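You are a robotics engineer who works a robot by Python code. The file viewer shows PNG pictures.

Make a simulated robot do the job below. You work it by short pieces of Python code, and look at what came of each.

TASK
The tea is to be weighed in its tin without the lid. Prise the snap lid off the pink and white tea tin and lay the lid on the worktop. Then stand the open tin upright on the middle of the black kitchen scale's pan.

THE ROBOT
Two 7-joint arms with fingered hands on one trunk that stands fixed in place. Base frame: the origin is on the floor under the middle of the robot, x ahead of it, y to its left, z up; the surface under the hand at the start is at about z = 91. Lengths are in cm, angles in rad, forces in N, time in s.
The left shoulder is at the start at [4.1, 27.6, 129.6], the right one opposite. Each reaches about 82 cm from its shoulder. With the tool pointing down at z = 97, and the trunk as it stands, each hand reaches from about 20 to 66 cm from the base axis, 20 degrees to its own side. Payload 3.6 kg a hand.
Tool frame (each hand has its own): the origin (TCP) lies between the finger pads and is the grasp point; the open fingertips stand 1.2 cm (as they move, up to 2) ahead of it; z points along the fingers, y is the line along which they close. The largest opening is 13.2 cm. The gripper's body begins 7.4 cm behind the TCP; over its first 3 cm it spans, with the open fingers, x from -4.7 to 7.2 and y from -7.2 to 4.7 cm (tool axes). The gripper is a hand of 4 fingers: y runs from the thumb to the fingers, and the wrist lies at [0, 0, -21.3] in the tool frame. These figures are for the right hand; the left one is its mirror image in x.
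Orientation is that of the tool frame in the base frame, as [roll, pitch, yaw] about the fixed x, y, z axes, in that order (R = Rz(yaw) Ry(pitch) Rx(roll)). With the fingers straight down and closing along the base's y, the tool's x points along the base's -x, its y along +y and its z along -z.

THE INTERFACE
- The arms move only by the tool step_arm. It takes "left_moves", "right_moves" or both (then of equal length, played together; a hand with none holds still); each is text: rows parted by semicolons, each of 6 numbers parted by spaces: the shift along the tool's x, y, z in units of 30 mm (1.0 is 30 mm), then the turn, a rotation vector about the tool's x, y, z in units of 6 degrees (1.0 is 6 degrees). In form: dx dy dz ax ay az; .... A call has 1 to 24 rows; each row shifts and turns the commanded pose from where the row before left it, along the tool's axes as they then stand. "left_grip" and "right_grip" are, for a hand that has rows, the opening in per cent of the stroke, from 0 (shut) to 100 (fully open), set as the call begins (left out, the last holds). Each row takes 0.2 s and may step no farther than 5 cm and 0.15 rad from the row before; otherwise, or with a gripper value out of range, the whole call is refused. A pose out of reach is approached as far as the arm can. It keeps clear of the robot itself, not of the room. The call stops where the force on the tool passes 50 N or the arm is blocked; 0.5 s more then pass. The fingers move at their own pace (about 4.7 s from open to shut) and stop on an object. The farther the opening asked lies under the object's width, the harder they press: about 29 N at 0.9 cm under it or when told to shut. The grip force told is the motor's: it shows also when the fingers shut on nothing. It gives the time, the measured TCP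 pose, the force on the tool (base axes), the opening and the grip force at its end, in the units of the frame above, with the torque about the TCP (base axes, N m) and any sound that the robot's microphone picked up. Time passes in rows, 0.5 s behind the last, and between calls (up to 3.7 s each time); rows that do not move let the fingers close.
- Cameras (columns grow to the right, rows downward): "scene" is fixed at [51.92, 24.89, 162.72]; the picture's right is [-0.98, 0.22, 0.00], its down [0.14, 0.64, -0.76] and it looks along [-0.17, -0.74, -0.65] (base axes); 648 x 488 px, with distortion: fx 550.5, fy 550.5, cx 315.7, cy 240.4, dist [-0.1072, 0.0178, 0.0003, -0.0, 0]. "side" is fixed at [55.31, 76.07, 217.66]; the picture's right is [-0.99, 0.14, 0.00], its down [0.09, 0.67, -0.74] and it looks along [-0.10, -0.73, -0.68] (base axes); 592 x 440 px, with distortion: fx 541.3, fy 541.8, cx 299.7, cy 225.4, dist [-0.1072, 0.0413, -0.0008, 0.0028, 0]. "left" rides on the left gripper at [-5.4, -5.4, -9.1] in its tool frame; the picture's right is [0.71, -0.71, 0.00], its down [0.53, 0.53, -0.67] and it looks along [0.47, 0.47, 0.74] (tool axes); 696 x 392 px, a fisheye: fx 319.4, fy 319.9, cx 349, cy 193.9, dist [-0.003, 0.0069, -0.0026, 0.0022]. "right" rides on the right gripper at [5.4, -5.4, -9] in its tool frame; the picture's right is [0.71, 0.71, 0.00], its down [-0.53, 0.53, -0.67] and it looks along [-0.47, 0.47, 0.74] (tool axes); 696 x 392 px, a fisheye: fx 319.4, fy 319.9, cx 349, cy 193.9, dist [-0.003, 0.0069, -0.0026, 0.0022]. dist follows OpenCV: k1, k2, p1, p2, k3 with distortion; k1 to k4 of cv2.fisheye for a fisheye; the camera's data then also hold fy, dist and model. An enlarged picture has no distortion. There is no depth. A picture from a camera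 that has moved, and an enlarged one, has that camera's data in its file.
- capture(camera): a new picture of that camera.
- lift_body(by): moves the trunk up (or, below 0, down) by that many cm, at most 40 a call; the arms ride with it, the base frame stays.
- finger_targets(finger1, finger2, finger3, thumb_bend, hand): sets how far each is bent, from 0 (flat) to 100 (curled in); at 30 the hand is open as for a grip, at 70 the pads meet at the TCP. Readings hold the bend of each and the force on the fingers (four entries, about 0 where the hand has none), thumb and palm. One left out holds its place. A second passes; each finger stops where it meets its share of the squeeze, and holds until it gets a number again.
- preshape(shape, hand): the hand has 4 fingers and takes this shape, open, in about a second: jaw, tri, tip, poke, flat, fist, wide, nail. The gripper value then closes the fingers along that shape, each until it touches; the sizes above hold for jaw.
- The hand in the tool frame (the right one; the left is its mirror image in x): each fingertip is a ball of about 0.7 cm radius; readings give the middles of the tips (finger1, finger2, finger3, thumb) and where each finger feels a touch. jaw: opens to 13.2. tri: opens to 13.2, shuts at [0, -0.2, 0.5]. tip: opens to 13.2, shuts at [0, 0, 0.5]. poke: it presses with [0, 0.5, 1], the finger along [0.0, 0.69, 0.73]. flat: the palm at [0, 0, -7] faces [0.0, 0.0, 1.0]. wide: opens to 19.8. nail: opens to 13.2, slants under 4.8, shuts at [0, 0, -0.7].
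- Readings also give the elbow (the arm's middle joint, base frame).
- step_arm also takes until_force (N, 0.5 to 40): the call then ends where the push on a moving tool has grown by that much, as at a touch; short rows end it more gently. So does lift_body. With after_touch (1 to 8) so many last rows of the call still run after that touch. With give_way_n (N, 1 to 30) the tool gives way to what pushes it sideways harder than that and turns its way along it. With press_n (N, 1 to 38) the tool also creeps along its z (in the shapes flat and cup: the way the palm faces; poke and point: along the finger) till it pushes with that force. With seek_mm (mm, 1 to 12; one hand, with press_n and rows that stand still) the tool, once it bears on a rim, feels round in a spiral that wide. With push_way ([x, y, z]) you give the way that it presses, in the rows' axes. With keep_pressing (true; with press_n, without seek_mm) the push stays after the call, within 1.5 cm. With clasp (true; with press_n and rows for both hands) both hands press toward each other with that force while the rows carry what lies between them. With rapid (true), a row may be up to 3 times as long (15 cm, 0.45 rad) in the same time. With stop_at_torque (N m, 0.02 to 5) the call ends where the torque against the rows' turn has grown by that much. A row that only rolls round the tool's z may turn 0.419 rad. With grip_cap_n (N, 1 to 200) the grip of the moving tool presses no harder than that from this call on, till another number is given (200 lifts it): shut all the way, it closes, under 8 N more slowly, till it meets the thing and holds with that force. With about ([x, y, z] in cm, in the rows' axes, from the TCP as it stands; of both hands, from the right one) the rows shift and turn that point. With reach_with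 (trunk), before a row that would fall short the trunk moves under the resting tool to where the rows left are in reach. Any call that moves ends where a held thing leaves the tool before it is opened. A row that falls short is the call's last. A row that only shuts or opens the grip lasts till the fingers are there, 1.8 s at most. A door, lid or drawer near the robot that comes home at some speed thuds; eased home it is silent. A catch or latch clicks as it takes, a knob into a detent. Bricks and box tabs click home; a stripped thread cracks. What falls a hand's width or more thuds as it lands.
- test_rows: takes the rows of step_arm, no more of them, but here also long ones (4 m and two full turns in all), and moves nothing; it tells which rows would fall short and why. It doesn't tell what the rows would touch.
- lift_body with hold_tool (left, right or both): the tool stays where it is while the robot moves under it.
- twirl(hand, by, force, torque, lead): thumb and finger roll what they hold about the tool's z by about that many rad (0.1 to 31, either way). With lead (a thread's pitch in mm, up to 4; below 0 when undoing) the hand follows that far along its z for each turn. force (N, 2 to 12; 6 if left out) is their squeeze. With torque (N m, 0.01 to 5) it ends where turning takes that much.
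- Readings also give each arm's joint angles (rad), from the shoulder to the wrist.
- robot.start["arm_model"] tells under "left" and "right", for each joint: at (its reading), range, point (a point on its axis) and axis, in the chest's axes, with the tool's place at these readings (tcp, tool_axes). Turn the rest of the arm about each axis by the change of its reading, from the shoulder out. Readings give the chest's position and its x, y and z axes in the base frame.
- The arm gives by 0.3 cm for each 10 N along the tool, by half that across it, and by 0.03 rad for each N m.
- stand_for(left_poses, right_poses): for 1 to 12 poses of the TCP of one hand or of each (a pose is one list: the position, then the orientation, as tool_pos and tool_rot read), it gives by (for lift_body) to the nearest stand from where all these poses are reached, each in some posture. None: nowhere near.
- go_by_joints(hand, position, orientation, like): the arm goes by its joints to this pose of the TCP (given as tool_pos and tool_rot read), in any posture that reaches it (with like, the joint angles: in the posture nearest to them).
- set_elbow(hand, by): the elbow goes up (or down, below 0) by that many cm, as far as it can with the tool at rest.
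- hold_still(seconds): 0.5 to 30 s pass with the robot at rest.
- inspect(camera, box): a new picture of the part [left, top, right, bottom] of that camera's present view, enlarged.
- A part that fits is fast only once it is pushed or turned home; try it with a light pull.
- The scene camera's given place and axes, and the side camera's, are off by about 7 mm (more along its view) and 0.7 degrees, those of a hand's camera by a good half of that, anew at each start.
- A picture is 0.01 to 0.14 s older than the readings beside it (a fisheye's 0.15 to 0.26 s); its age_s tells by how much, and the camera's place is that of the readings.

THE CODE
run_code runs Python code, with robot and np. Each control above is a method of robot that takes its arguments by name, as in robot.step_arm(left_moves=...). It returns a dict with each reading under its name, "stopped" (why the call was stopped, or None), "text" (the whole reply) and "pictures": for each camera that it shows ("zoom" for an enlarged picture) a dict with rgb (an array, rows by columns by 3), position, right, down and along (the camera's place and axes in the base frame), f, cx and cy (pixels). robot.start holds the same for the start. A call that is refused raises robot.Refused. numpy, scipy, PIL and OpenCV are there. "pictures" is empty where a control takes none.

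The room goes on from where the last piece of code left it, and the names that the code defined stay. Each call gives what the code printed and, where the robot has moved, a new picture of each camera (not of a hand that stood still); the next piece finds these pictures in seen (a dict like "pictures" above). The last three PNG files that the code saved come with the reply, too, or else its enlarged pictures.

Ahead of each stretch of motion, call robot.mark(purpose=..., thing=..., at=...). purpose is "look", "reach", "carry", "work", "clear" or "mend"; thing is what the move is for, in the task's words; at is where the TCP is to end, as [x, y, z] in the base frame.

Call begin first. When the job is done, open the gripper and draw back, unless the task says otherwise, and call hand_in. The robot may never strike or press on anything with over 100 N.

Request:
begin()

```text
The code runs in /workdir/runs/start0.
clock: 0.0
left_tool_pos: [45.32, -0.62, 117.5]
left_tool_rot: [3.141, -0.001, 3.141]
left_contact_force: [0.4, -0.2, 0.0]
left_wrist_torque: [-0.03, -0.03, 0.02]
left_finger_gap: 13.19
left_grip_force: 0.0
left_shape: jaw
left_bend: [30.0, 30.0, 30.0, 30.0]
left_finger forces: [0.1, 0.0, 0.0, 0.1, 0.0, 0.1]
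left_fingertips: [[-7.34, 0.0, 0.49], [0.01, 7.3, 0.42], [7.3, -0.09, 0.52], [0.01, -7.31, 0.57]]
left_joint angles: [1.749, 0.403, -1.239, 1.337, -1.389, 1.66, -0.269]
left_elbow: [34.67, 26.34, 135.75]
right_tool_pos: [33.94, -42.02, 117.86]
right_tool_rot: [-3.141, -0.001, -3.141]
right_contact_force: [0.3, 0.5, -0.1]
right_wrist_torque: [0.02, 0.03, 0.0]
right_finger_gap: 13.18
right_grip_force: 0.2
right_shape: jaw
right_bend: [30.0, 30.0, 30.0, 30.0]
right_finger forces: [0.0, 0.0, 0.0, 0.0, 0.1, 0.0]
right_fingertips: [[7.21, 0.01, 0.55], [0.0, 7.2, 0.49], [-7.3, 0.0, 0.47], [0.0, -7.34, 0.5]]
right_joint angles: [0.766, 1.677, -0.44, 2.089, -1.286, 1.74, 2.272]
right_elbow: [10.29, -58.32, 133.63]
trunk travel left (down, up): [-54.9, 12.6]
chest position: [0.24, -0.1, 127.26]
chest axes: [[1.0, -0.0002, -0.005], [0.0002, 1.0, 0.0001], [0.005, -0.0001, 1.0]]
at 0 s; pictures: scene, right, left, side
```

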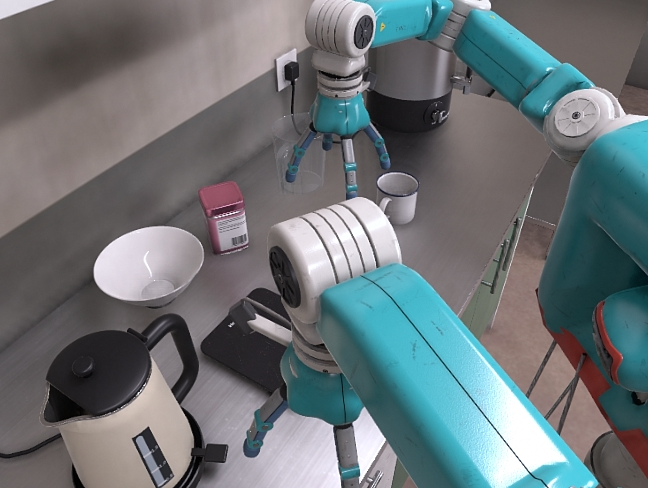

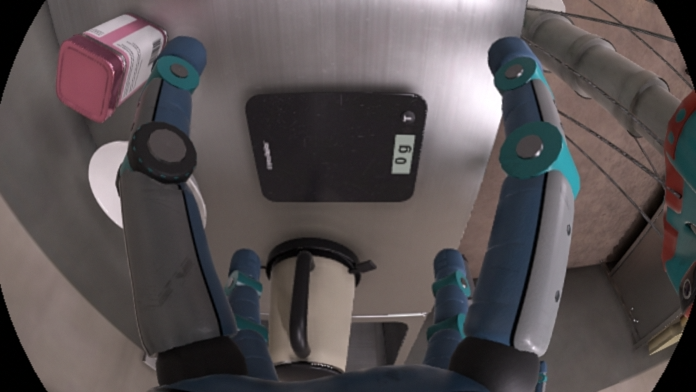

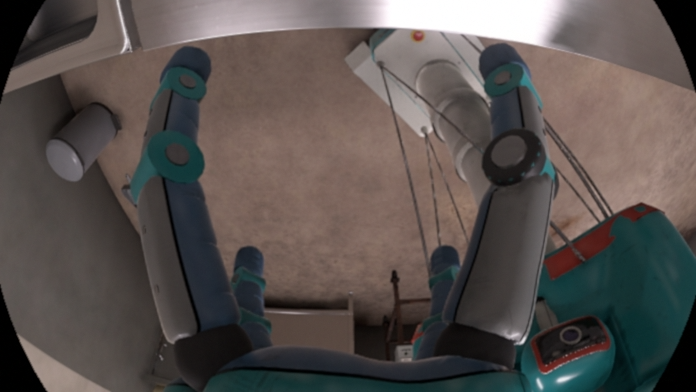

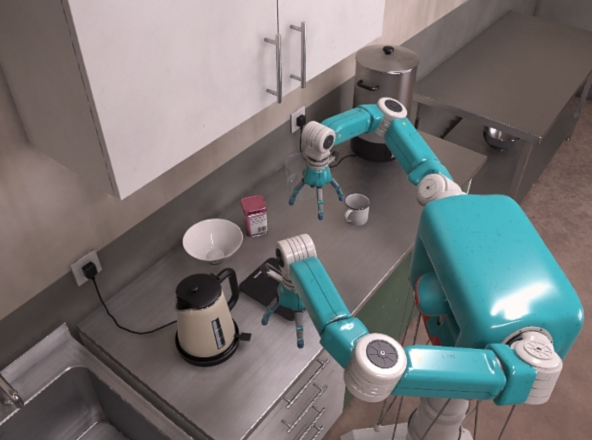

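```python
import numpy as np, cv2
from PIL import Image
print(robot.start.keys())
for k,p in robot.start['pictures'].items():
    print(k,{a:(b if a!='rgb' else b.shape) for a,b in p.items()})
print(robot.start['arm_model'])
a=robot.inspect(camera='scene',box=[170,165,280,265])
b=robot.inspect(camera='right',box=[40,0,200,135])
c=robot.inspect(camera='side',box=[215,180,300,250])
for r in (a,b,c):
    print(r['text']); 
    for k,p in r['pictures'].items(): print(k,{a:(b if a!='rgb' else b.shape) for a,b in p.items()})
Z_scene_tin=a['pictures']['zoom'];Z_right_tin=b['pictures']['zoom'];Z_side_tin=c['pictures']['zoom']
```

```text
dict_keys(['stopped', 'text', 'clock', 'left_tool_pos', 'left_tool_rot', 'left_contact_force', 'left_wrist_torque', 'left_finger_gap', 'left_grip_force', 'left_shape', 'left_bend', 'left_finger forces', 'left_fingertips', 'left_joint angles', 'left_elbow', 'right_tool_pos', 'right_tool_rot', 'right_contact_force', 'right_wrist_torque', 'right_finger_gap', 'right_grip_force', 'right_shape', 'right_bend', 'right_finger forces', 'right_fingertips', 'right_joint angles', 'right_elbow', 'trunk travel left (down, up)', 'chest position', 'chest axes', 'pictures', 'arm_model'])
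scene {'position': array([ 51.92,  24.89, 162.72]), 'right': array([-0.9753,  0.2209,  0.    ]), 'down': array([ 0.1446,  0.6384, -0.756 ]), 'along': array([-0.167 , -0.7373, -0.6546]), 'f': 550.5, 'cx': 315.7, 'cy': 240.4, 'fy': 550.5, 'dist': array([-0.1072,  0.0178,  0.0003, -0.    ,  0.    ]), 'model': 'radial', 'age_s': 0.029, 'rgb': (488, 648, 3)}
right {'position': array([ 28.54, -47.28, 126.84]), 'right': array([-0.708 ,  0.7062,  0.0011]), 'down': array([0.5254, 0.5258, 0.669 ]), 'along': array([ 0.4718,  0.4742, -0.7432]), 'f': 319.4, 'cx': 349.0, 'cy': 193.9, 'fy': 319.9, 'dist': array([-0.003 ,  0.0069, -0.0026,  0.0022]), 'model': 'fisheye', 'age_s': 0.229, 'rgb': (392, 696, 3)}
left {'position': array([ 50.64,  -6.19, 126.52]), 'right': array([-7.078e-01, -7.065e-01,  5.000e-04]), 'down': array([-0.5251,  0.5266,  0.6686]), 'along': array([-0.4725,  0.4729, -0.7436]), 'f': 319.4, 'cx': 349.0, 'cy': 193.9, 'fy': 319.9, 'dist': array([-0.003 ,  0.0069, -0.0026,  0.0022]), 'model': 'fisheye', 'age_s': 0.175, 'rgb': (392, 696, 3)}
side {'position': array([ 55.31,  76.07, 217.66]), 'right': array([-0.9902,  0.1395,  0.    ]), 'down': array([ 0.0942,  0.6688, -0.7375]), 'along': array([-0.1029, -0.7302, -0.6754]), 'f': 541.3, 'cx': 299.7, 'cy': 225.4, 'fy': 541.8, 'dist': array([-0.1072,  0.0413, -0.0008,  0.0028,  0.    ]), 'model': 'radial', 'age_s': 0.026, 'rgb': (440, 592, 3)}
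{'left': {'at': [1.74952, 0.40352, -1.23883, 1.3364, -1.38928, 1.65998, -0.2693], 'range': [[-1.15192, 2.96706], [-0.40143, 2.56563], [-2.56563, 2.56563], [0.03491, 2.51327], [-2.86234, 2.86234], [-2.00713, 2.00713], [-3.00197, 3.00197]], 'point': [[1.9, 21.47, 0.15], [3.87, 27.57, 2.41], [13.03, 28.0, 4.29], [34.52, 26.11, 8.79], [39.71, 18.07, 10.16], [44.88, -0.74, 11.93], [44.91, -0.74, 6.43]], 'axis': [[0.0002, -0.9554, -0.2955], [-0.1786, -0.2908, 0.94], [-0.9786, -0.0465, -0.2003], [0.2021, -0.0365, -0.9787], [-0.2644, 0.9602, -0.0904], [0.964, 0.2659, 0.0047], [-0.0049, 0.0001, 1.0]], 'slides': [False, False, False, False, False, False, False], 'tcp': [44.99, -0.74, -9.35], 'tool_axes': [[-1.0, 0.0001, -0.0049], [0.0001, 1.0, -0.0001], [0.0049, -0.0001, -1.0]]}, 'right': {'at': [0.76568, 1.67744, -0.43982, 2.08881, -1.28578, 1.73957, 2.27172], 'range': [[-1.15192, 2.96706], [-0.40143, 2.56563], [-2.56563, 2.56563], [0.03491, 2.51327], [-2.86234, 2.86234], [-2.00713, 2.00713], [-3.00197, 3.00197]], 'point': [[1.9, -21.45, 0.15], [3.29, -28.09, 0.69], [4.54, -37.25, 2.17], [10.19, -58.11, 6.45], [18.82, -54.47, 8.85], [33.55, -42.02, 12.22], [33.57, -42.01, 6.72]], 'axis': [[-0.0002, -0.9553, 0.2956], [-0.7204, -0.2048, -0.6627], [0.133, -0.9785, 0.1579], [-0.3092, 0.1104, 0.9446], [0.7523, 0.636, 0.1719], [-0.6453, 0.7639, -0.0029], [0.0049, 0.0003, -1.0]], 'slides': [False, False, False, False, False, False, False], 'tcp': [33.65, -42.01, -9.07], 'tool_axes': [[-1.0, -0.0005, -0.0049], [-0.0005, 1.0, 0.0003], [0.0049, 0.0003, -1.0]]}}
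4.83 times; it has an f, cx and cy of its own
zoom {'position': array([ 51.92,  24.89, 162.72]), 'right': array([-0.9753,  0.2209,  0.    ]), 'down': array([ 0.1446,  0.6384, -0.756 ]), 'along': array([-0.167 , -0.7373, -0.6546]), 'f': 2661.2, 'cx': 765.9, 'cy': 367.8, 'age_s': 0.029, 'rgb': (488, 648, 3)}
1.12 times; it has an f, cx and cy of its own
zoom {'position': array([ 28.54, -47.28, 126.84]), 'right': array([-0.708 ,  0.7062,  0.0011]), 'down': array([0.5254, 0.5258, 0.669 ]), 'along': array([ 0.4718,  0.4742, -0.7432]), 'f': 358.2, 'cx': 768.1, 'cy': 768.1, 'age_s': 0.229, 'rgb': (696, 696, 3)}
6.32 times; it has an f, cx and cy of its own
zoom {'position': array([ 55.31,  76.07, 217.66]), 'right': array([-0.9902,  0.1395,  0.    ]), 'down': array([ 0.0942,  0.6688, -0.7375]), 'along': array([-0.1029, -0.7302, -0.6754]), 'f': 3422.6, 'cx': 564.1, 'cy': 287.7, 'age_s': 0.026, 'rgb': (444, 592, 3)}
at 0 s; pictures: 002_zoom.png, 003_zoom.png, 004_zoom.png
```

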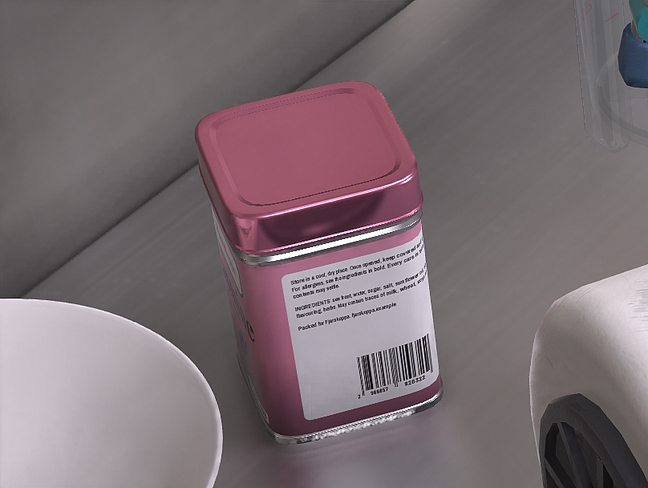

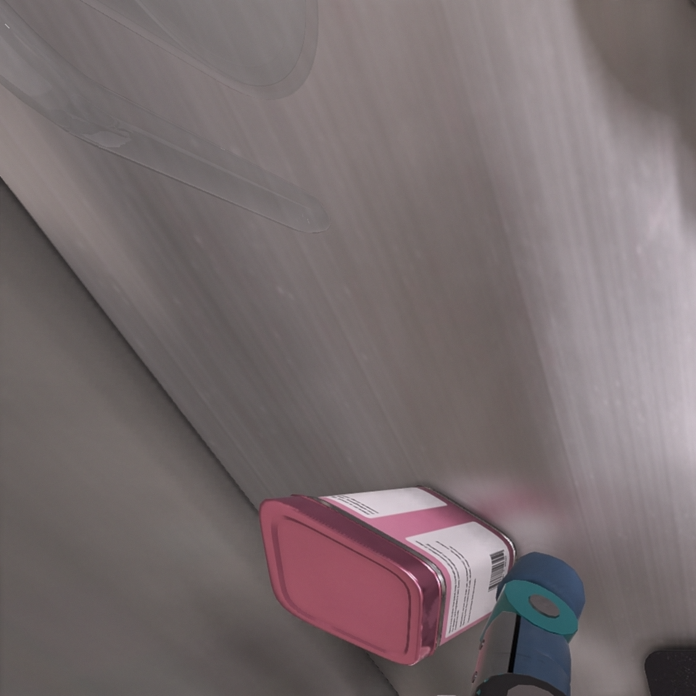

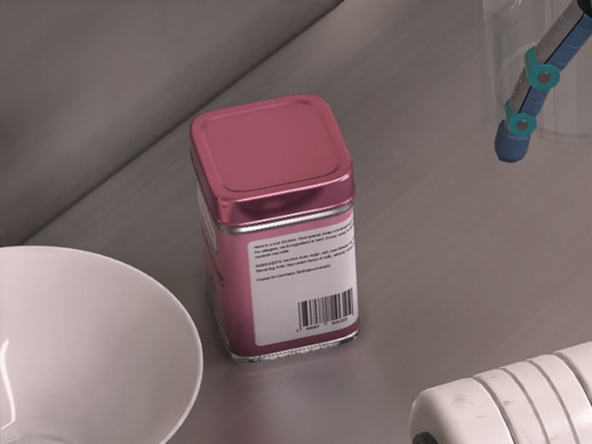

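```python
S0=robot.start['pictures']
def proj(p,X):
    X=np.atleast_2d(np.array(X,float))-p['position']
    x=X@p['right'];y=X@p['down'];z=X@p['along']
    fy=p.get('fy',p['f'])
    m=p.get('model')
    if m=='fisheye':
        r=np.hypot(x,y);th=np.arctan2(r,z);k=p['dist']
        td=th*(1+k[0]*th**2+k[1]*th**4+k[2]*th**6+k[3]*th**8)
        s=td/np.maximum(r,1e-9)
        return np.c_[p['cx']+p['f']*x*s,p['cy']+fy*y*s]
    a=x/z;b=y/z
    if m=='radial':
        k1,k2,p1,p2,k3=p['dist'];r2=a*a+b*b
        d=1+k1*r2+k2*r2**2+k3*r2**3
        a,b=a*d+2*p1*a*b+p2*(r2+2*a*a),b*d+p1*(r2+2*b*b)+2*p2*a*b
    return np.c_[p['cx']+p['f']*a,p['cy']+fy*b]
def ray(p,u,v):
    fy=p.get('fy',p['f']);m=p.get('model')
    K=np.array([[p['f'],0,p['cx']],[0,fy,p['cy']],[0,0,1]])
    if m=='fisheye':
        a=(u-p['cx'])/p['f'];b=(v-p['cy'])/fy;td=np.hypot(a,b);k=p['dist'];th=td
        for _ in range(30): th=td/(1+k[0]*th**2+k[1]*th**4+k[2]*th**6+k[3]*th**8)
        d=np.array([a/td*np.sin(th),b/td*np.sin(th),np.cos(th)])
    elif m=='radial':
        q=cv2.undistortPoints(np.array([[[u,v]]],float),K,np.array(p['dist'])).ravel();d=np.array([q[0],q[1],1])
    else: d=np.array([(u-p['cx'])/p['f'],(v-p['cy'])/fy,1])
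    d=d[0]*p['right']+d[1]*p['down']+d[2]*p['along']
    return np.array(p['position'],float),d/np.linalg.norm(d)
def onz(p,u,v,z):
    o,d=ray(p,u,v);return o+d*(z-o[2])/d[2]
def tri(obs):
    A=np.zeros((3,3));b=np.zeros(3);rs=[ray(*o) for o in obs]
    for o,d in rs:
        M=np.eye(3)-np.outer(d,d);A+=M;b+=M@o
    X=np.linalg.solve(A,b)
    return X,[round(float(np.linalg.norm(np.cross(X-o,d))),2) for o,d in rs]
def ortho(p,z,x0,x1,y0,y1,s=8,grid=10):
    # image up = +x, left = +y
    xs=np.arange(x1,x0,-1/s);ys=np.arange(y1,y0,-1/s)
    Y,X=np.meshgrid(ys,xs)
    uv=proj(p,np.c_[X.ravel(),Y.ravel(),np.full(X.size,z)]).astype(np.float32)
    im=cv2.remap(np.ascontiguousarray(p['rgb']),uv[:,0].reshape(X.shape),uv[:,1].reshape(X.shape),cv2.INTER_CUBIC)
    if grid:
      for x in range(int(np.ceil(x0/grid)*grid),int(x1),grid):
        r=int((x1-x)*s);cv2.line(im,(0,r),(im.shape[1],r),(255,255,0),1);cv2.putText(im,f'x{x}',(2,r-2),0,0.4,(255,255,0))
      for y in range(int(np.ceil(y0/grid)*grid),int(y1),grid):
        c=int((y1-y)*s);cv2.line(im,(c,0),(c,im.shape[0]),(255,255,0),1);cv2.putText(im,f'y{y}',(c+2,12),0,0.4,(255,255,0))
    return im
np.set_printoptions(precision=2,suppress=True)
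for n in ('scene','side','right'):
    Image.fromarray(ortho(S0[n],91,-10,105,-100,30,7)).save(f'o_{n}.png')
```

```text
at 0 s; pictures: o_scene.png, o_side.png, o_right.png
```

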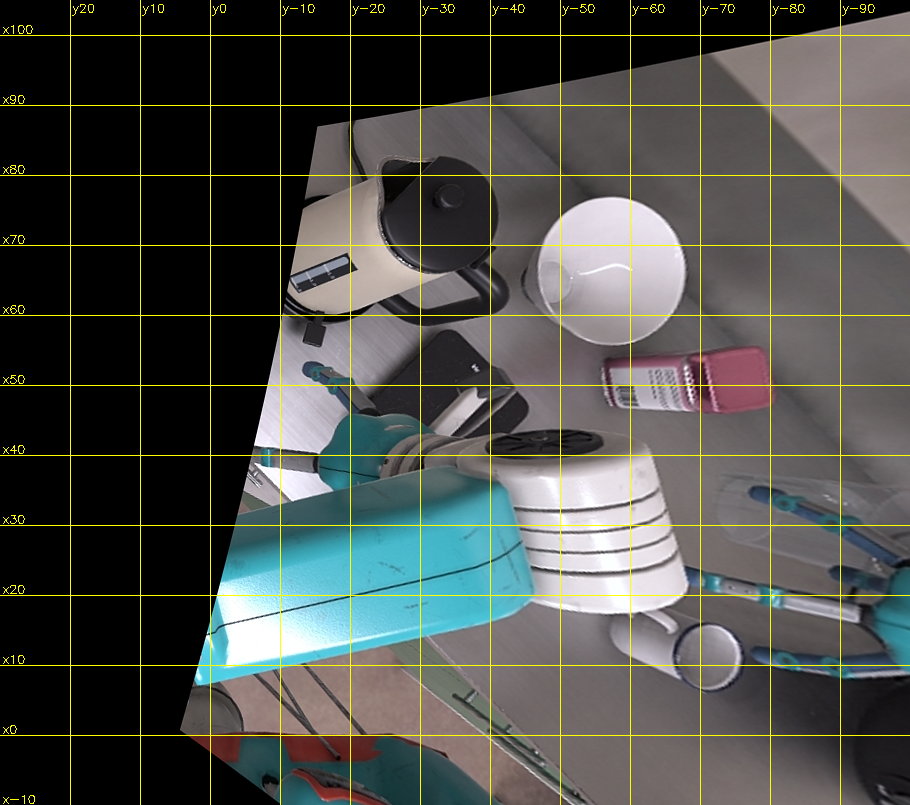

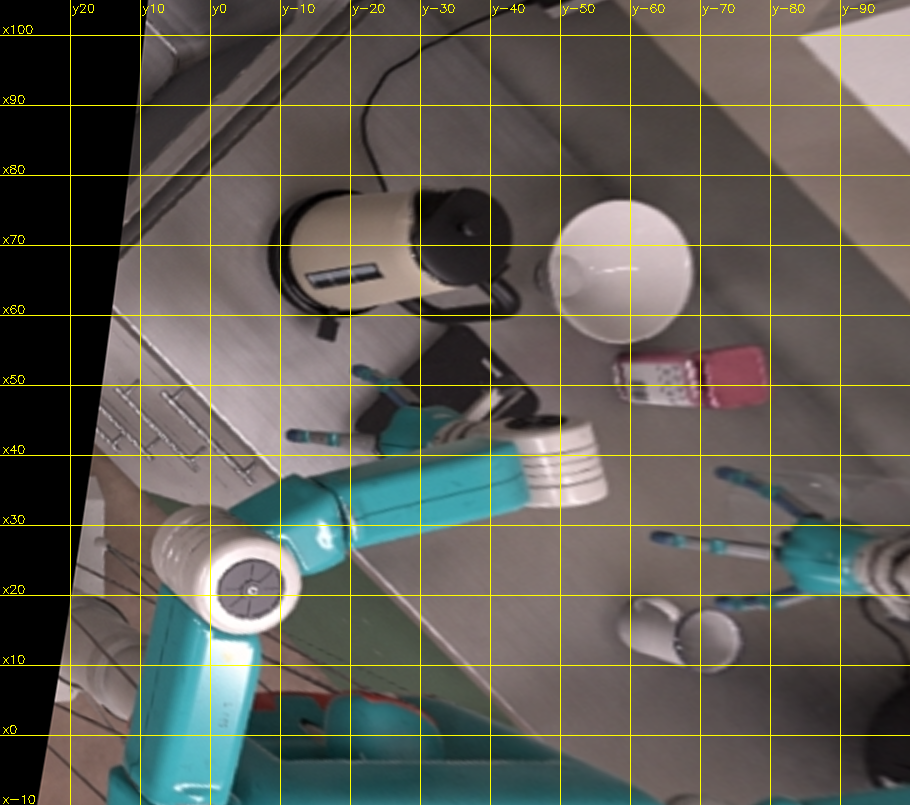

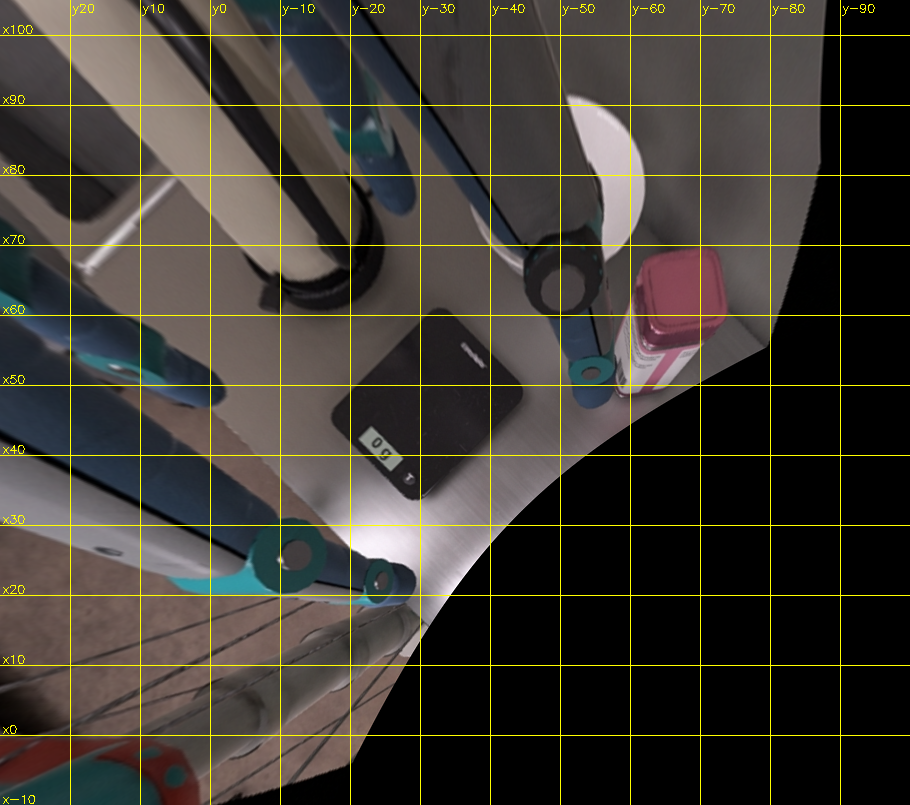

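```python
a=robot.inspect(camera='scene',box=[265,60,415,210])
b=robot.inspect(camera='side',box=[270,120,370,230])
c=robot.inspect(camera='scene',box=[190,270,410,488])
Z_sc_rh=a['pictures']['zoom'];Z_sd_rh=b['pictures']['zoom'];Z_sc_lh=c['pictures']['zoom']
```

```text
at 0 s; pictures: 005_zoom.png, 006_zoom.png, 007_zoom.png
```

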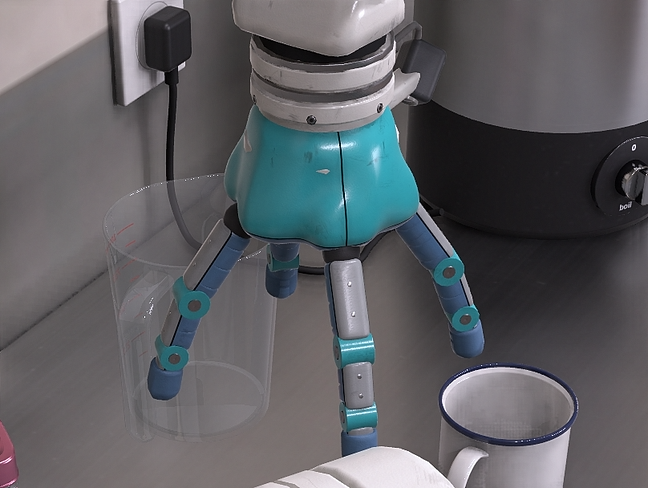

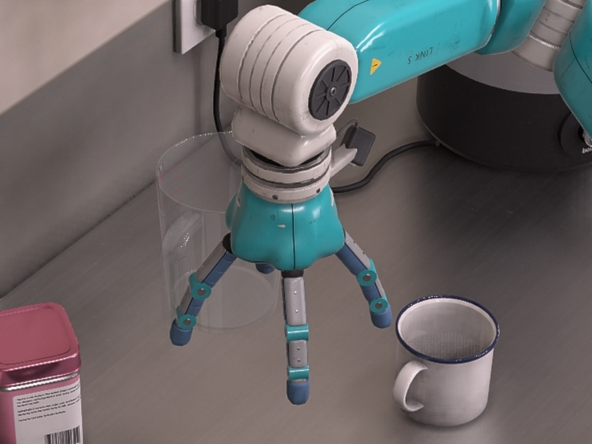

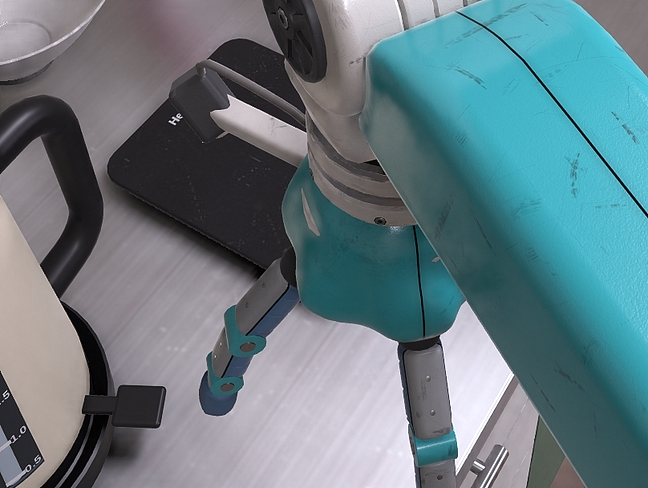

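```python
from scipy.spatial.transform import Rotation as Rot
def RM(rpy): return Rot.from_euler('xyz',rpy).as_matrix()
st=robot.start
PR=np.array(st['right_tool_pos']);RR=RM(st['right_tool_rot'])
PL=np.array(st['left_tool_pos']);RL=RM(st['left_tool_rot'])
def onplane(p,u,v,P,n):
    o,d=ray(p,u,v);return o+d*((np.array(P)-o)@n)/(d@n)
print('tips proj scene',proj(Z_sc_rh,PR+np.array(st['right_fingertips'])@RR.T))
print('tips proj side',proj(Z_sd_rh,PR+np.array(st['right_fingertips'])@RR.T))
print('tips proj scene L',proj(Z_sc_lh,PL+np.array(st['left_fingertips'])@RL.T))
for nm,uv,dy in [('f1 tip',(467,345),0),('f1 dip',(465,320),0.8),('f1 pip',(449,272),0.9),('f1 base',(405,212),0),('f3 tip',(163,386),0),('f3 dip',(173,359),.8),('f3 pip',(194,305),.9),('f3 base',(240,218),0)]:
    print(nm,(onplane(Z_sc_rh,*uv,PR+[0,dy,0],np.array([0,1,0]))-PR)@RR)
for nm,uv,dy in [('f1 tip',(382,319),0),('f1 dip',(379,307),0.8),('f1 pip',(367,278),0.9),('f3 tip',(180,337),0),('f3 dip',(187,322),.8),('f3 pip',(201,292),.9)]:
    print(nm,(onplane(Z_sd_rh,*uv,PR+[0,dy,0],np.array([0,1,0]))-PR)@RR)
print('tips in right cam',proj(S0['right'],PR+np.array(st['right_fingertips'])@RR.T))
print('tips in left cam',proj(S0['left'],PL+np.array(st['left_fingertips'])@RL.T))
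def crop(p,box,s,name):
    im=Image.fromarray(p['rgb']).crop(box);im=im.resize((im.width*s,im.height*s),Image.BICUBIC);im.save(name)
crop(S0['right'],(40,0,220,140),6,'c1.png')
crop(S0['right'],(0,0,696,392),2,'c2.png')
r=robot.inspect(camera='right',box=[235,75,440,215]);Z_r_scale=r['pictures']['zoom']
Image.fromarray(Z_r_scale['rgb']).save('c3.png')
```

```text
tips proj scene [[451.5  330.71]
 [344.54 437.29]
 [150.01 367.5 ]
 [267.61 268.86]]
tips proj side [[378.19 319.17]
 [296.28 393.62]
 [178.51 336.58]
 [263.42 264.66]]
tips proj scene L [[203.11 387.  ]
 [424.26 524.95]
 [543.7  314.44]
 [341.96 210.18]]
f1 tip [8.06 0.01 1.48]
f1 dip [ 7.53  0.8  -0.49]
f1 pip [ 6.5   0.9  -3.25]
f1 base [ 4.51 -0.   -6.06]
f3 tip [-6.73 -0.    1.59]
f3 dip [-6.35  0.8  -0.37]
f3 pip [-5.35  0.89 -3.14]
f3 base [-3.04 -0.01 -6.7 ]
f1 tip [7.5  0.   0.58]
f1 dip [ 7.02  0.8  -1.24]
f1 pip [ 6.    0.9  -4.07]
f3 tip [-7.19 -0.    0.54]
f3 dip [-6.77  0.8  -1.47]
f3 pip [-5.77  0.89 -4.15]
tips in right cam [[504.48  51.79]
 [446.94 254.06]
 [245.44 255.01]
 [183.82  50.65]]
tips in left cam [[183.85  55.43]
 [245.39 257.5 ]
 [447.55 255.27]
 [503.39  53.83]]
at 0 s; pictures: c1.png, c2.png, c3.png
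```

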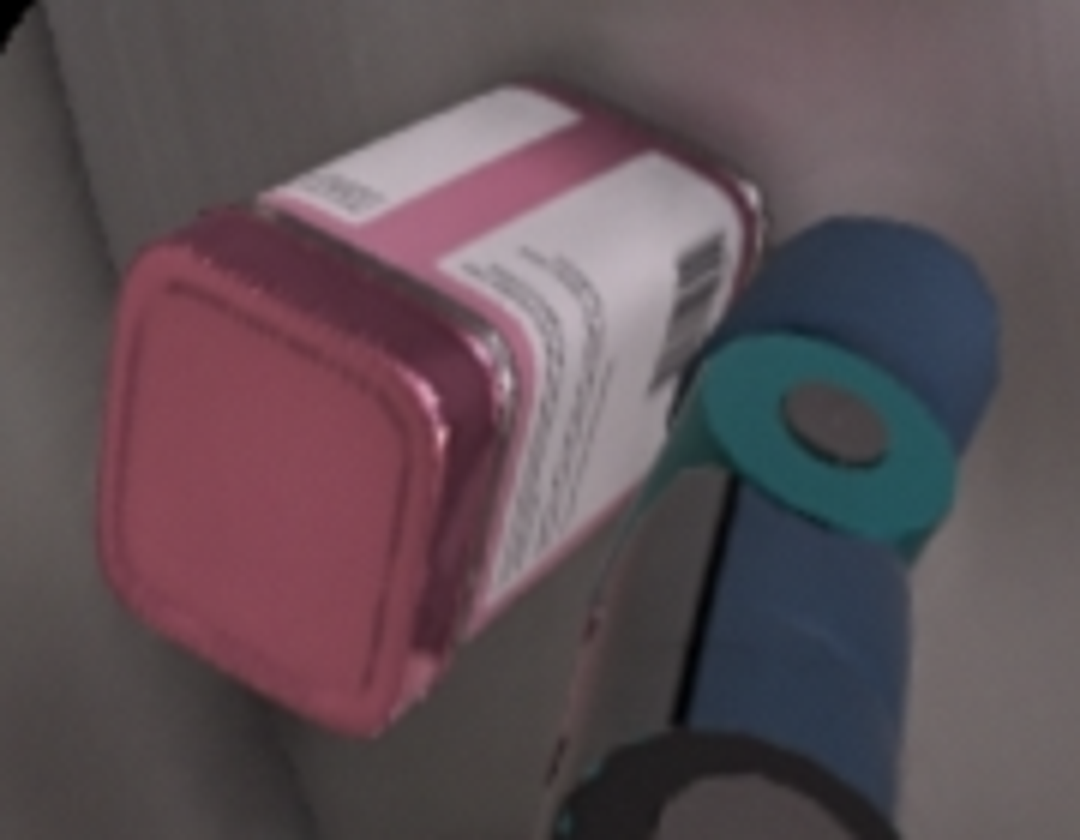

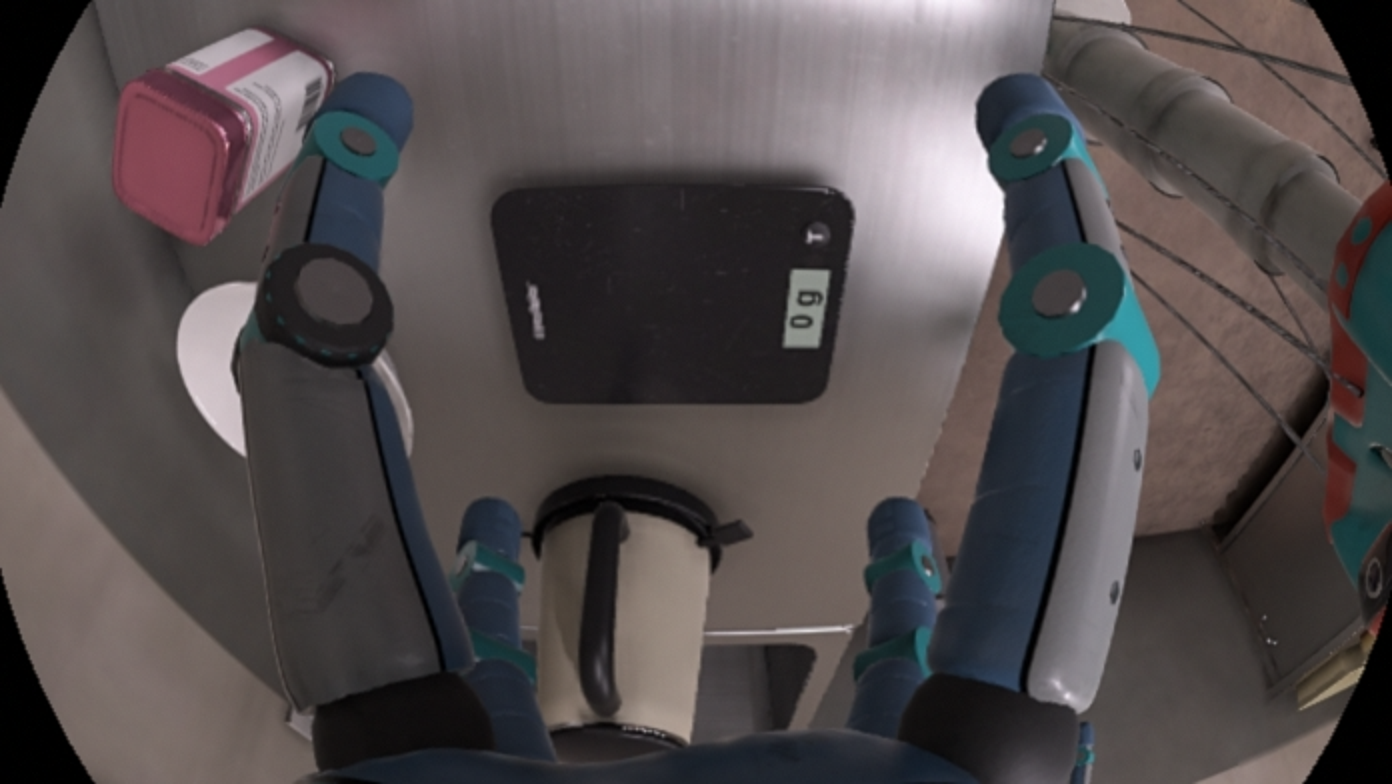

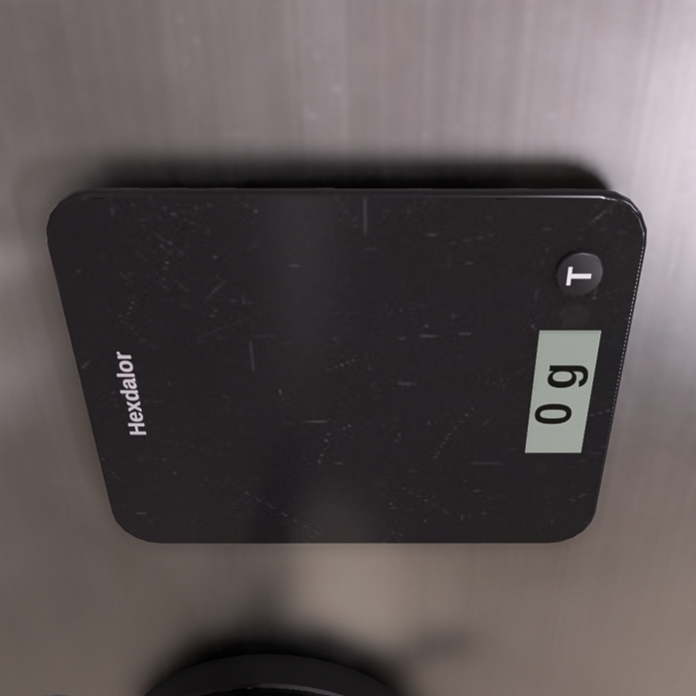

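```python
def show(p,name,s=2,box=None,grid=50,pts=None,curves=None):
    im=Image.fromarray(p['rgb'])
    if box is None: box=(0,0,im.width,im.height)
    im=im.crop(box);im=np.array(im.resize((int(im.width*s),int(im.height*s)),Image.BICUBIC))
    T=lambda uv:((np.atleast_2d(uv)-np.array(box[:2])+0.5)*s-0.5)
    if grid:
        for u in range(-(-box[0]//grid)*grid,box[2],grid):
            c=int(round(T([u,0])[0,0]));cv2.putText(im,str(u),(c+2,12),0,0.4,(255,255,0))
            for v in range(-(-box[1]//grid)*grid,box[3],grid):
                r=int(round(T([0,v])[0,1]));cv2.drawMarker(im,(c,r),(255,255,0),cv2.MARKER_CROSS,6);cv2.putText(im,str(v),(2,r-2),0,0.4,(255,255,0))
    if pts is not None:
        for q in T(pts): cv2.circle(im,(int(round(q[0])),int(round(q[1]))),3,(0,255,0),1)
    for c in curves or []:
        q=T(proj(p,c));cv2.polylines(im,[np.round(q*16).astype(np.int32)],False,(0,255,255),1,cv2.LINE_AA,4)
    Image.fromarray(im).save(name)
r=robot.inspect(camera='right',box=[85,45,150,105]);Z_r2=r['pictures']['zoom'];print(r['text'],Z_r2['f'],Z_r2['cx'],Z_r2['cy'])
show(Z_scene_tin,'a.png',3,(170,60,470,460),20)
show(Z_right_tin,'b.png',4,(245,470,535,680),20)
show(Z_r2,'c.png',1.5,None,50)
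```

```text
4.66 times; it has an f, cx and cy of its own 1489.4 1800.4 1101.4
at 0 s; pictures: a.png, b.png, c.png
```

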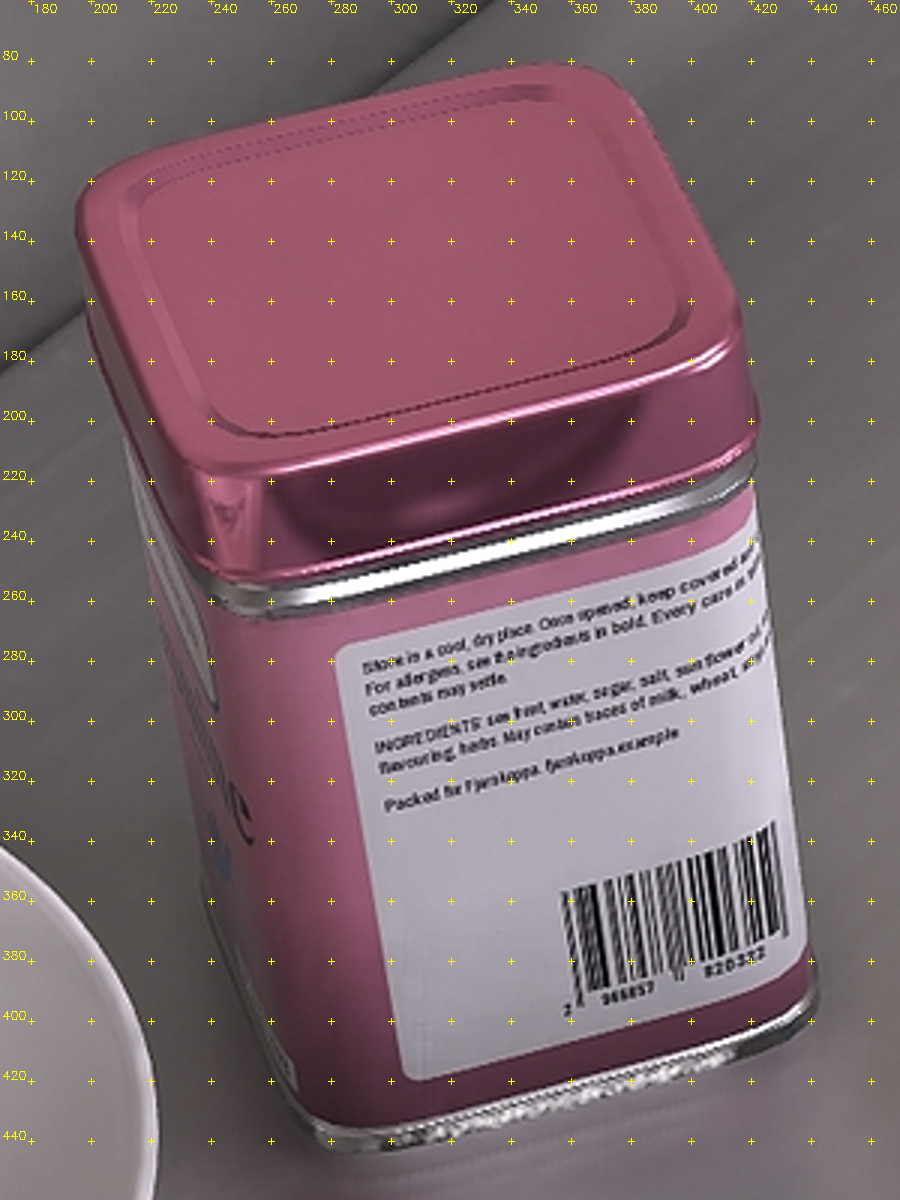

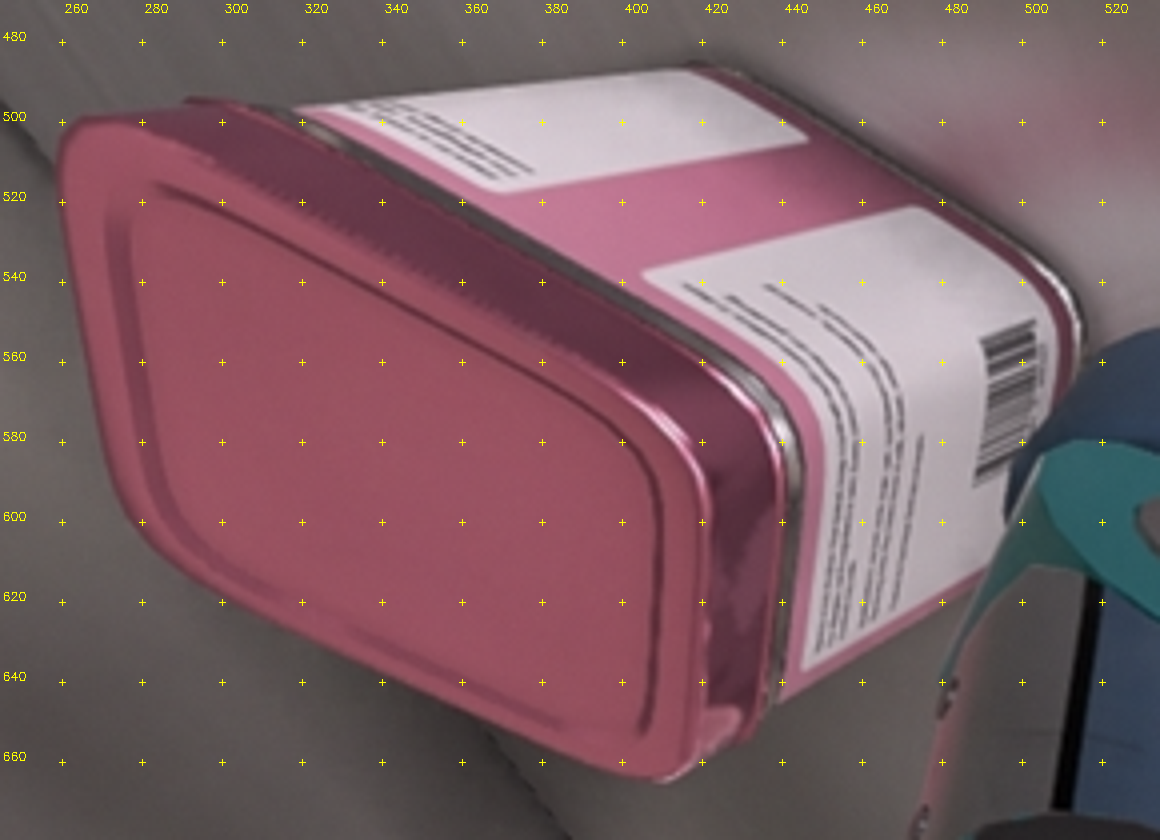

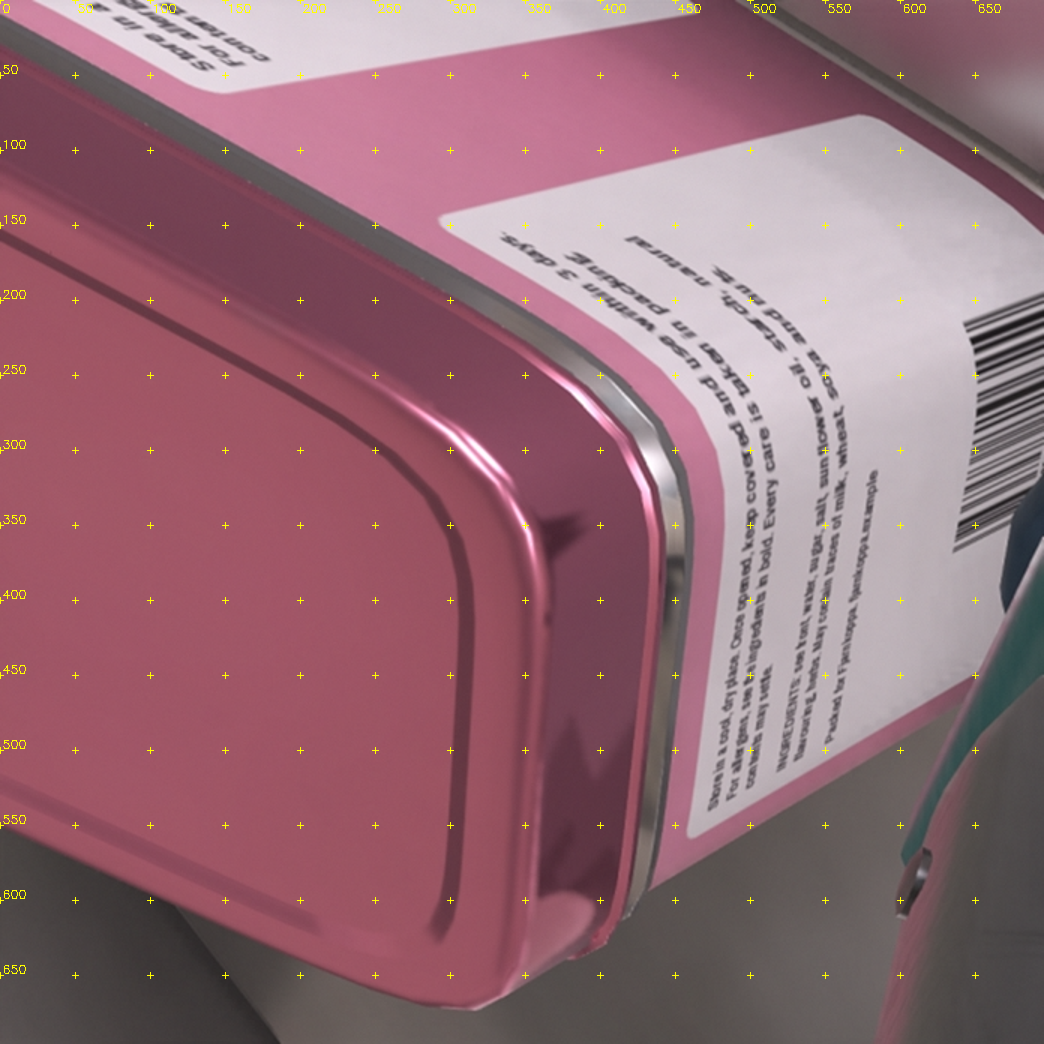

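```python
from scipy.optimize import least_squares
def rr(cx,cy,yaw,a,b,r,z,n=10):
    P=[]
    for k,(sx,sy) in enumerate([(1,1),(-1,1),(-1,-1),(1,-1)]):
        t=np.linspace(k*np.pi/2,(k+1)*np.pi/2,n)
        P.append(np.c_[sx*(a/2-r)+r*np.cos(t),sy*(b/2-r)+r*np.sin(t)])
    Q=[]
    for k in range(4):
        Q.append(P[k]);Q.append(np.linspace(P[k][-1],P[(k+1)%4][0],8)[1:-1])
    P=np.vstack(Q+[P[0][:1]]);c,s=np.cos(yaw),np.sin(yaw)
    return np.c_[cx+c*P[:,0]-s*P[:,1],cy+s*P[:,0]+c*P[:,1],np.full(len(P),z)]
def dcurve(C,pts):
    A=C[:-1];D=C[1:]-A;out=[]
    for q in pts:
        t=np.clip(((q-A)*D).sum(1)/np.maximum((D*D).sum(1),1e-9),0,1);E=q-(A+t[:,None]*D);d=np.hypot(*E.T);i=d.argmin()
        out.append(d[i]*np.sign(D[i,0]*E[i,1]-D[i,1]*E[i,0]))
    return np.array(out)
def adj(p,v):
    # v in the camera's own axes: shift (cm), turn (rad)
    B=np.c_[p['right'],p['down'],p['along']];q=dict(p)
    q['position']=p['position']+B@v[:3];B2=B@Rot.from_rotvec(v[3:]).as_matrix()
    q['right'],q['down'],q['along']=B2.T;return q
un=lambda L,s,o:(np.array(L,float)+0.5)/s-0.5+np.array(o)
E=[('scene',Z_scene_tin,'top',un([(76,225),(90,180),(130,156),(250,123),(400,87),(520,63),(580,67),(620,90),(660,150),(700,225),(735,290),(260,478),(400,441),(550,402),(690,366)],3,(170,60))),
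('scene',Z_scene_tin,'lb',un([(240,585),(300,578),(450,538),(600,498),(700,470),(750,440)],3,(170,60))),
('scene',Z_scene_tin,'bot',un([(330,1150),(380,1153),(500,1120),(650,1078),(770,1043),(815,1010),(250,1025),(210,930)],3,(170,60))),
('right',Z_right_tin,'top',un([(80,118),(57,160),(70,270),(90,400),(115,495),(150,548),(200,590),(350,660),(500,730),(600,772),(660,780),(710,520),(705,620),(664,408),(500,311),(350,231)],4,(245,470))),
('right',Z_right_tin,'lb',un([(240,105),(400,183),(550,265),(700,352),(770,415),(785,500),(778,620)],4,(245,470))),
('right',Z_right_tin,'bot',un([(740,70),(850,138),(950,200),(1050,270),(1085,330)],4,(245,470))),
('side',Z_side_tin,'top',np.array([(190,130),(205,112),(250,102),(300,94),(325,102),(340,132)],float)),
('side',Z_side_tin,'lb',np.array([(225,225),(280,216),(340,204)],float)),
('side',Z_side_tin,'bot',np.array([(240,361),(290,353),(345,341)],float)),
('right',Z_r_scale,'scale',np.array([(90,195),(330,195),(600,197),(640,220),(640,270),(620,390),(597,510),(560,542),(350,542),(160,542),(115,515),(80,380),(48,240)],float)),
('scene',Z_sc_lh,'scale',np.array([(240,39),(215,50),(160,106),(110,158),(107,172),(120,185),(190,226),(260,267),(280,53)],float))]
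TIP=np.array([[7.3,0,.5],[0,7.3,.5],[-7.3,0,.5],[0,-7.3,.5]]);TIPL=TIP*[-1,1,1]
WR=PR+TIP@RR.T;WL=PL+TIPL@RL.T
K=[('scene',Z_sc_rh,WR[0],(467,343),2),('scene',Z_sc_rh,WR[2],(163,384),2),('scene',Z_sc_rh,WR[3],(282,283),2),('scene',Z_sc_lh,WL[0],(217,398),2),
('side',Z_sd_rh,WR[0],(382,318),1.5),('side',Z_sd_rh,WR[1],(298,395),1.5),('side',Z_sd_rh,WR[2],(180,336),1.5),('side',Z_sd_rh,WR[3],(265,264),1.5),
('side',S0['side'],WL[0],(265,322),1),('side',S0['side'],WL[1],(300.5,344.5),1),
('right',S0['right'],WR[0],(510,58),2),('right',S0['right'],WR[1],(447.5,262),1.5),('right',S0['right'],WR[2],(244.5,262),1.5),('right',S0['right'],WR[3],(184,57),2)]
def curves(x):
    cx,cy,yaw,a,b,r,z0,H,sk,sx,sy,syaw,sa,sb,sh=x[:15]
    return dict(top=rr(cx,cy,yaw,a,b,r,z0+H-0.1),lb=rr(cx,cy,yaw,a+.1,b+.1,r,z0+H-sk),bot=rr(cx,cy,yaw,a-.1,b-.1,r,z0+0.05),scale=rr(sx,sy,syaw,sa,sb,2,z0+sh))
def res(x):
    V=dict(scene=x[15:21],side=x[21:27],right=x[27:33]);C=curves(x);out=[]
    for cam,p,c,pts in E: out+=list(dcurve(proj(adj(p,V[cam]),C[c]),pts)/1.2)
    for cam,p,X,uv,s in K: out+=list((proj(adj(p,V[cam]),X)[0]-uv)/s)
    for cam,k in (('scene',1),('side',1),('right',.55)): out+=list(V[cam]/(k*np.array([.5,.5,.8,.008,.008,.008])))
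    out.append((x[6]-91)/0.6)
    return np.array(out)
x0=np.r_[51.5,-61,0.05,7.5,7.5,1.2,91,11,1.5,46,-32,-0.78,23,18,2,np.zeros(18)]
f=least_squares(res,x0,loss='soft_l1');X1=f.x
sd=np.sqrt(np.diag(np.linalg.inv(f.jac.T@f.jac)))
np.set_printoptions(precision=3,suppress=True)
for n,v,s in zip('cx,cy,yaw,a,b,r,z0,H,sk,sx,sy,syaw,sa,sb,sh'.split(','),X1,sd): print(n,round(v,3),round(s,3))
print(X1[15:].reshape(3,6),np.sqrt(np.mean(f.fun**2)))
CV=dict(scene=X1[15:21],side=X1[21:27],right=X1[27:33],left=np.zeros(6))
C=curves(X1)
show(adj(Z_scene_tin,CV['scene']),'a.png',2,(170,60,470,460),0,curves=[C['top'],C['lb'],C['bot']])
show(adj(S0['right'],CV['right']),'b.png',3,(40,0,460,230),0,curves=list(C.values()))
show(S0['side'],'c.png',2,None,50)
```

```text
cx 51.67 0.092
cy -60.971 0.15
yaw 0.182 0.008
a 7.525 0.06
b 7.53 0.057
r 1.277 0.083
z0 91.192 0.165
H 11.593 0.062
sk 1.736 0.039
sx 45.843 0.092
sy -31.946 0.11
syaw -0.786 0.004
sa 21.862 0.098
sb 16.779 0.068
sh 1.591 0.131
[[ 0.053 -0.161 -0.09   0.006 -0.009  0.007]
 [-0.065  0.116 -0.742 -0.    -0.    -0.006]
 [-0.083 -0.189  0.089  0.009  0.005 -0.001]] 0.7356191774088977
at 0 s; pictures: a.png, b.png, c.png
```

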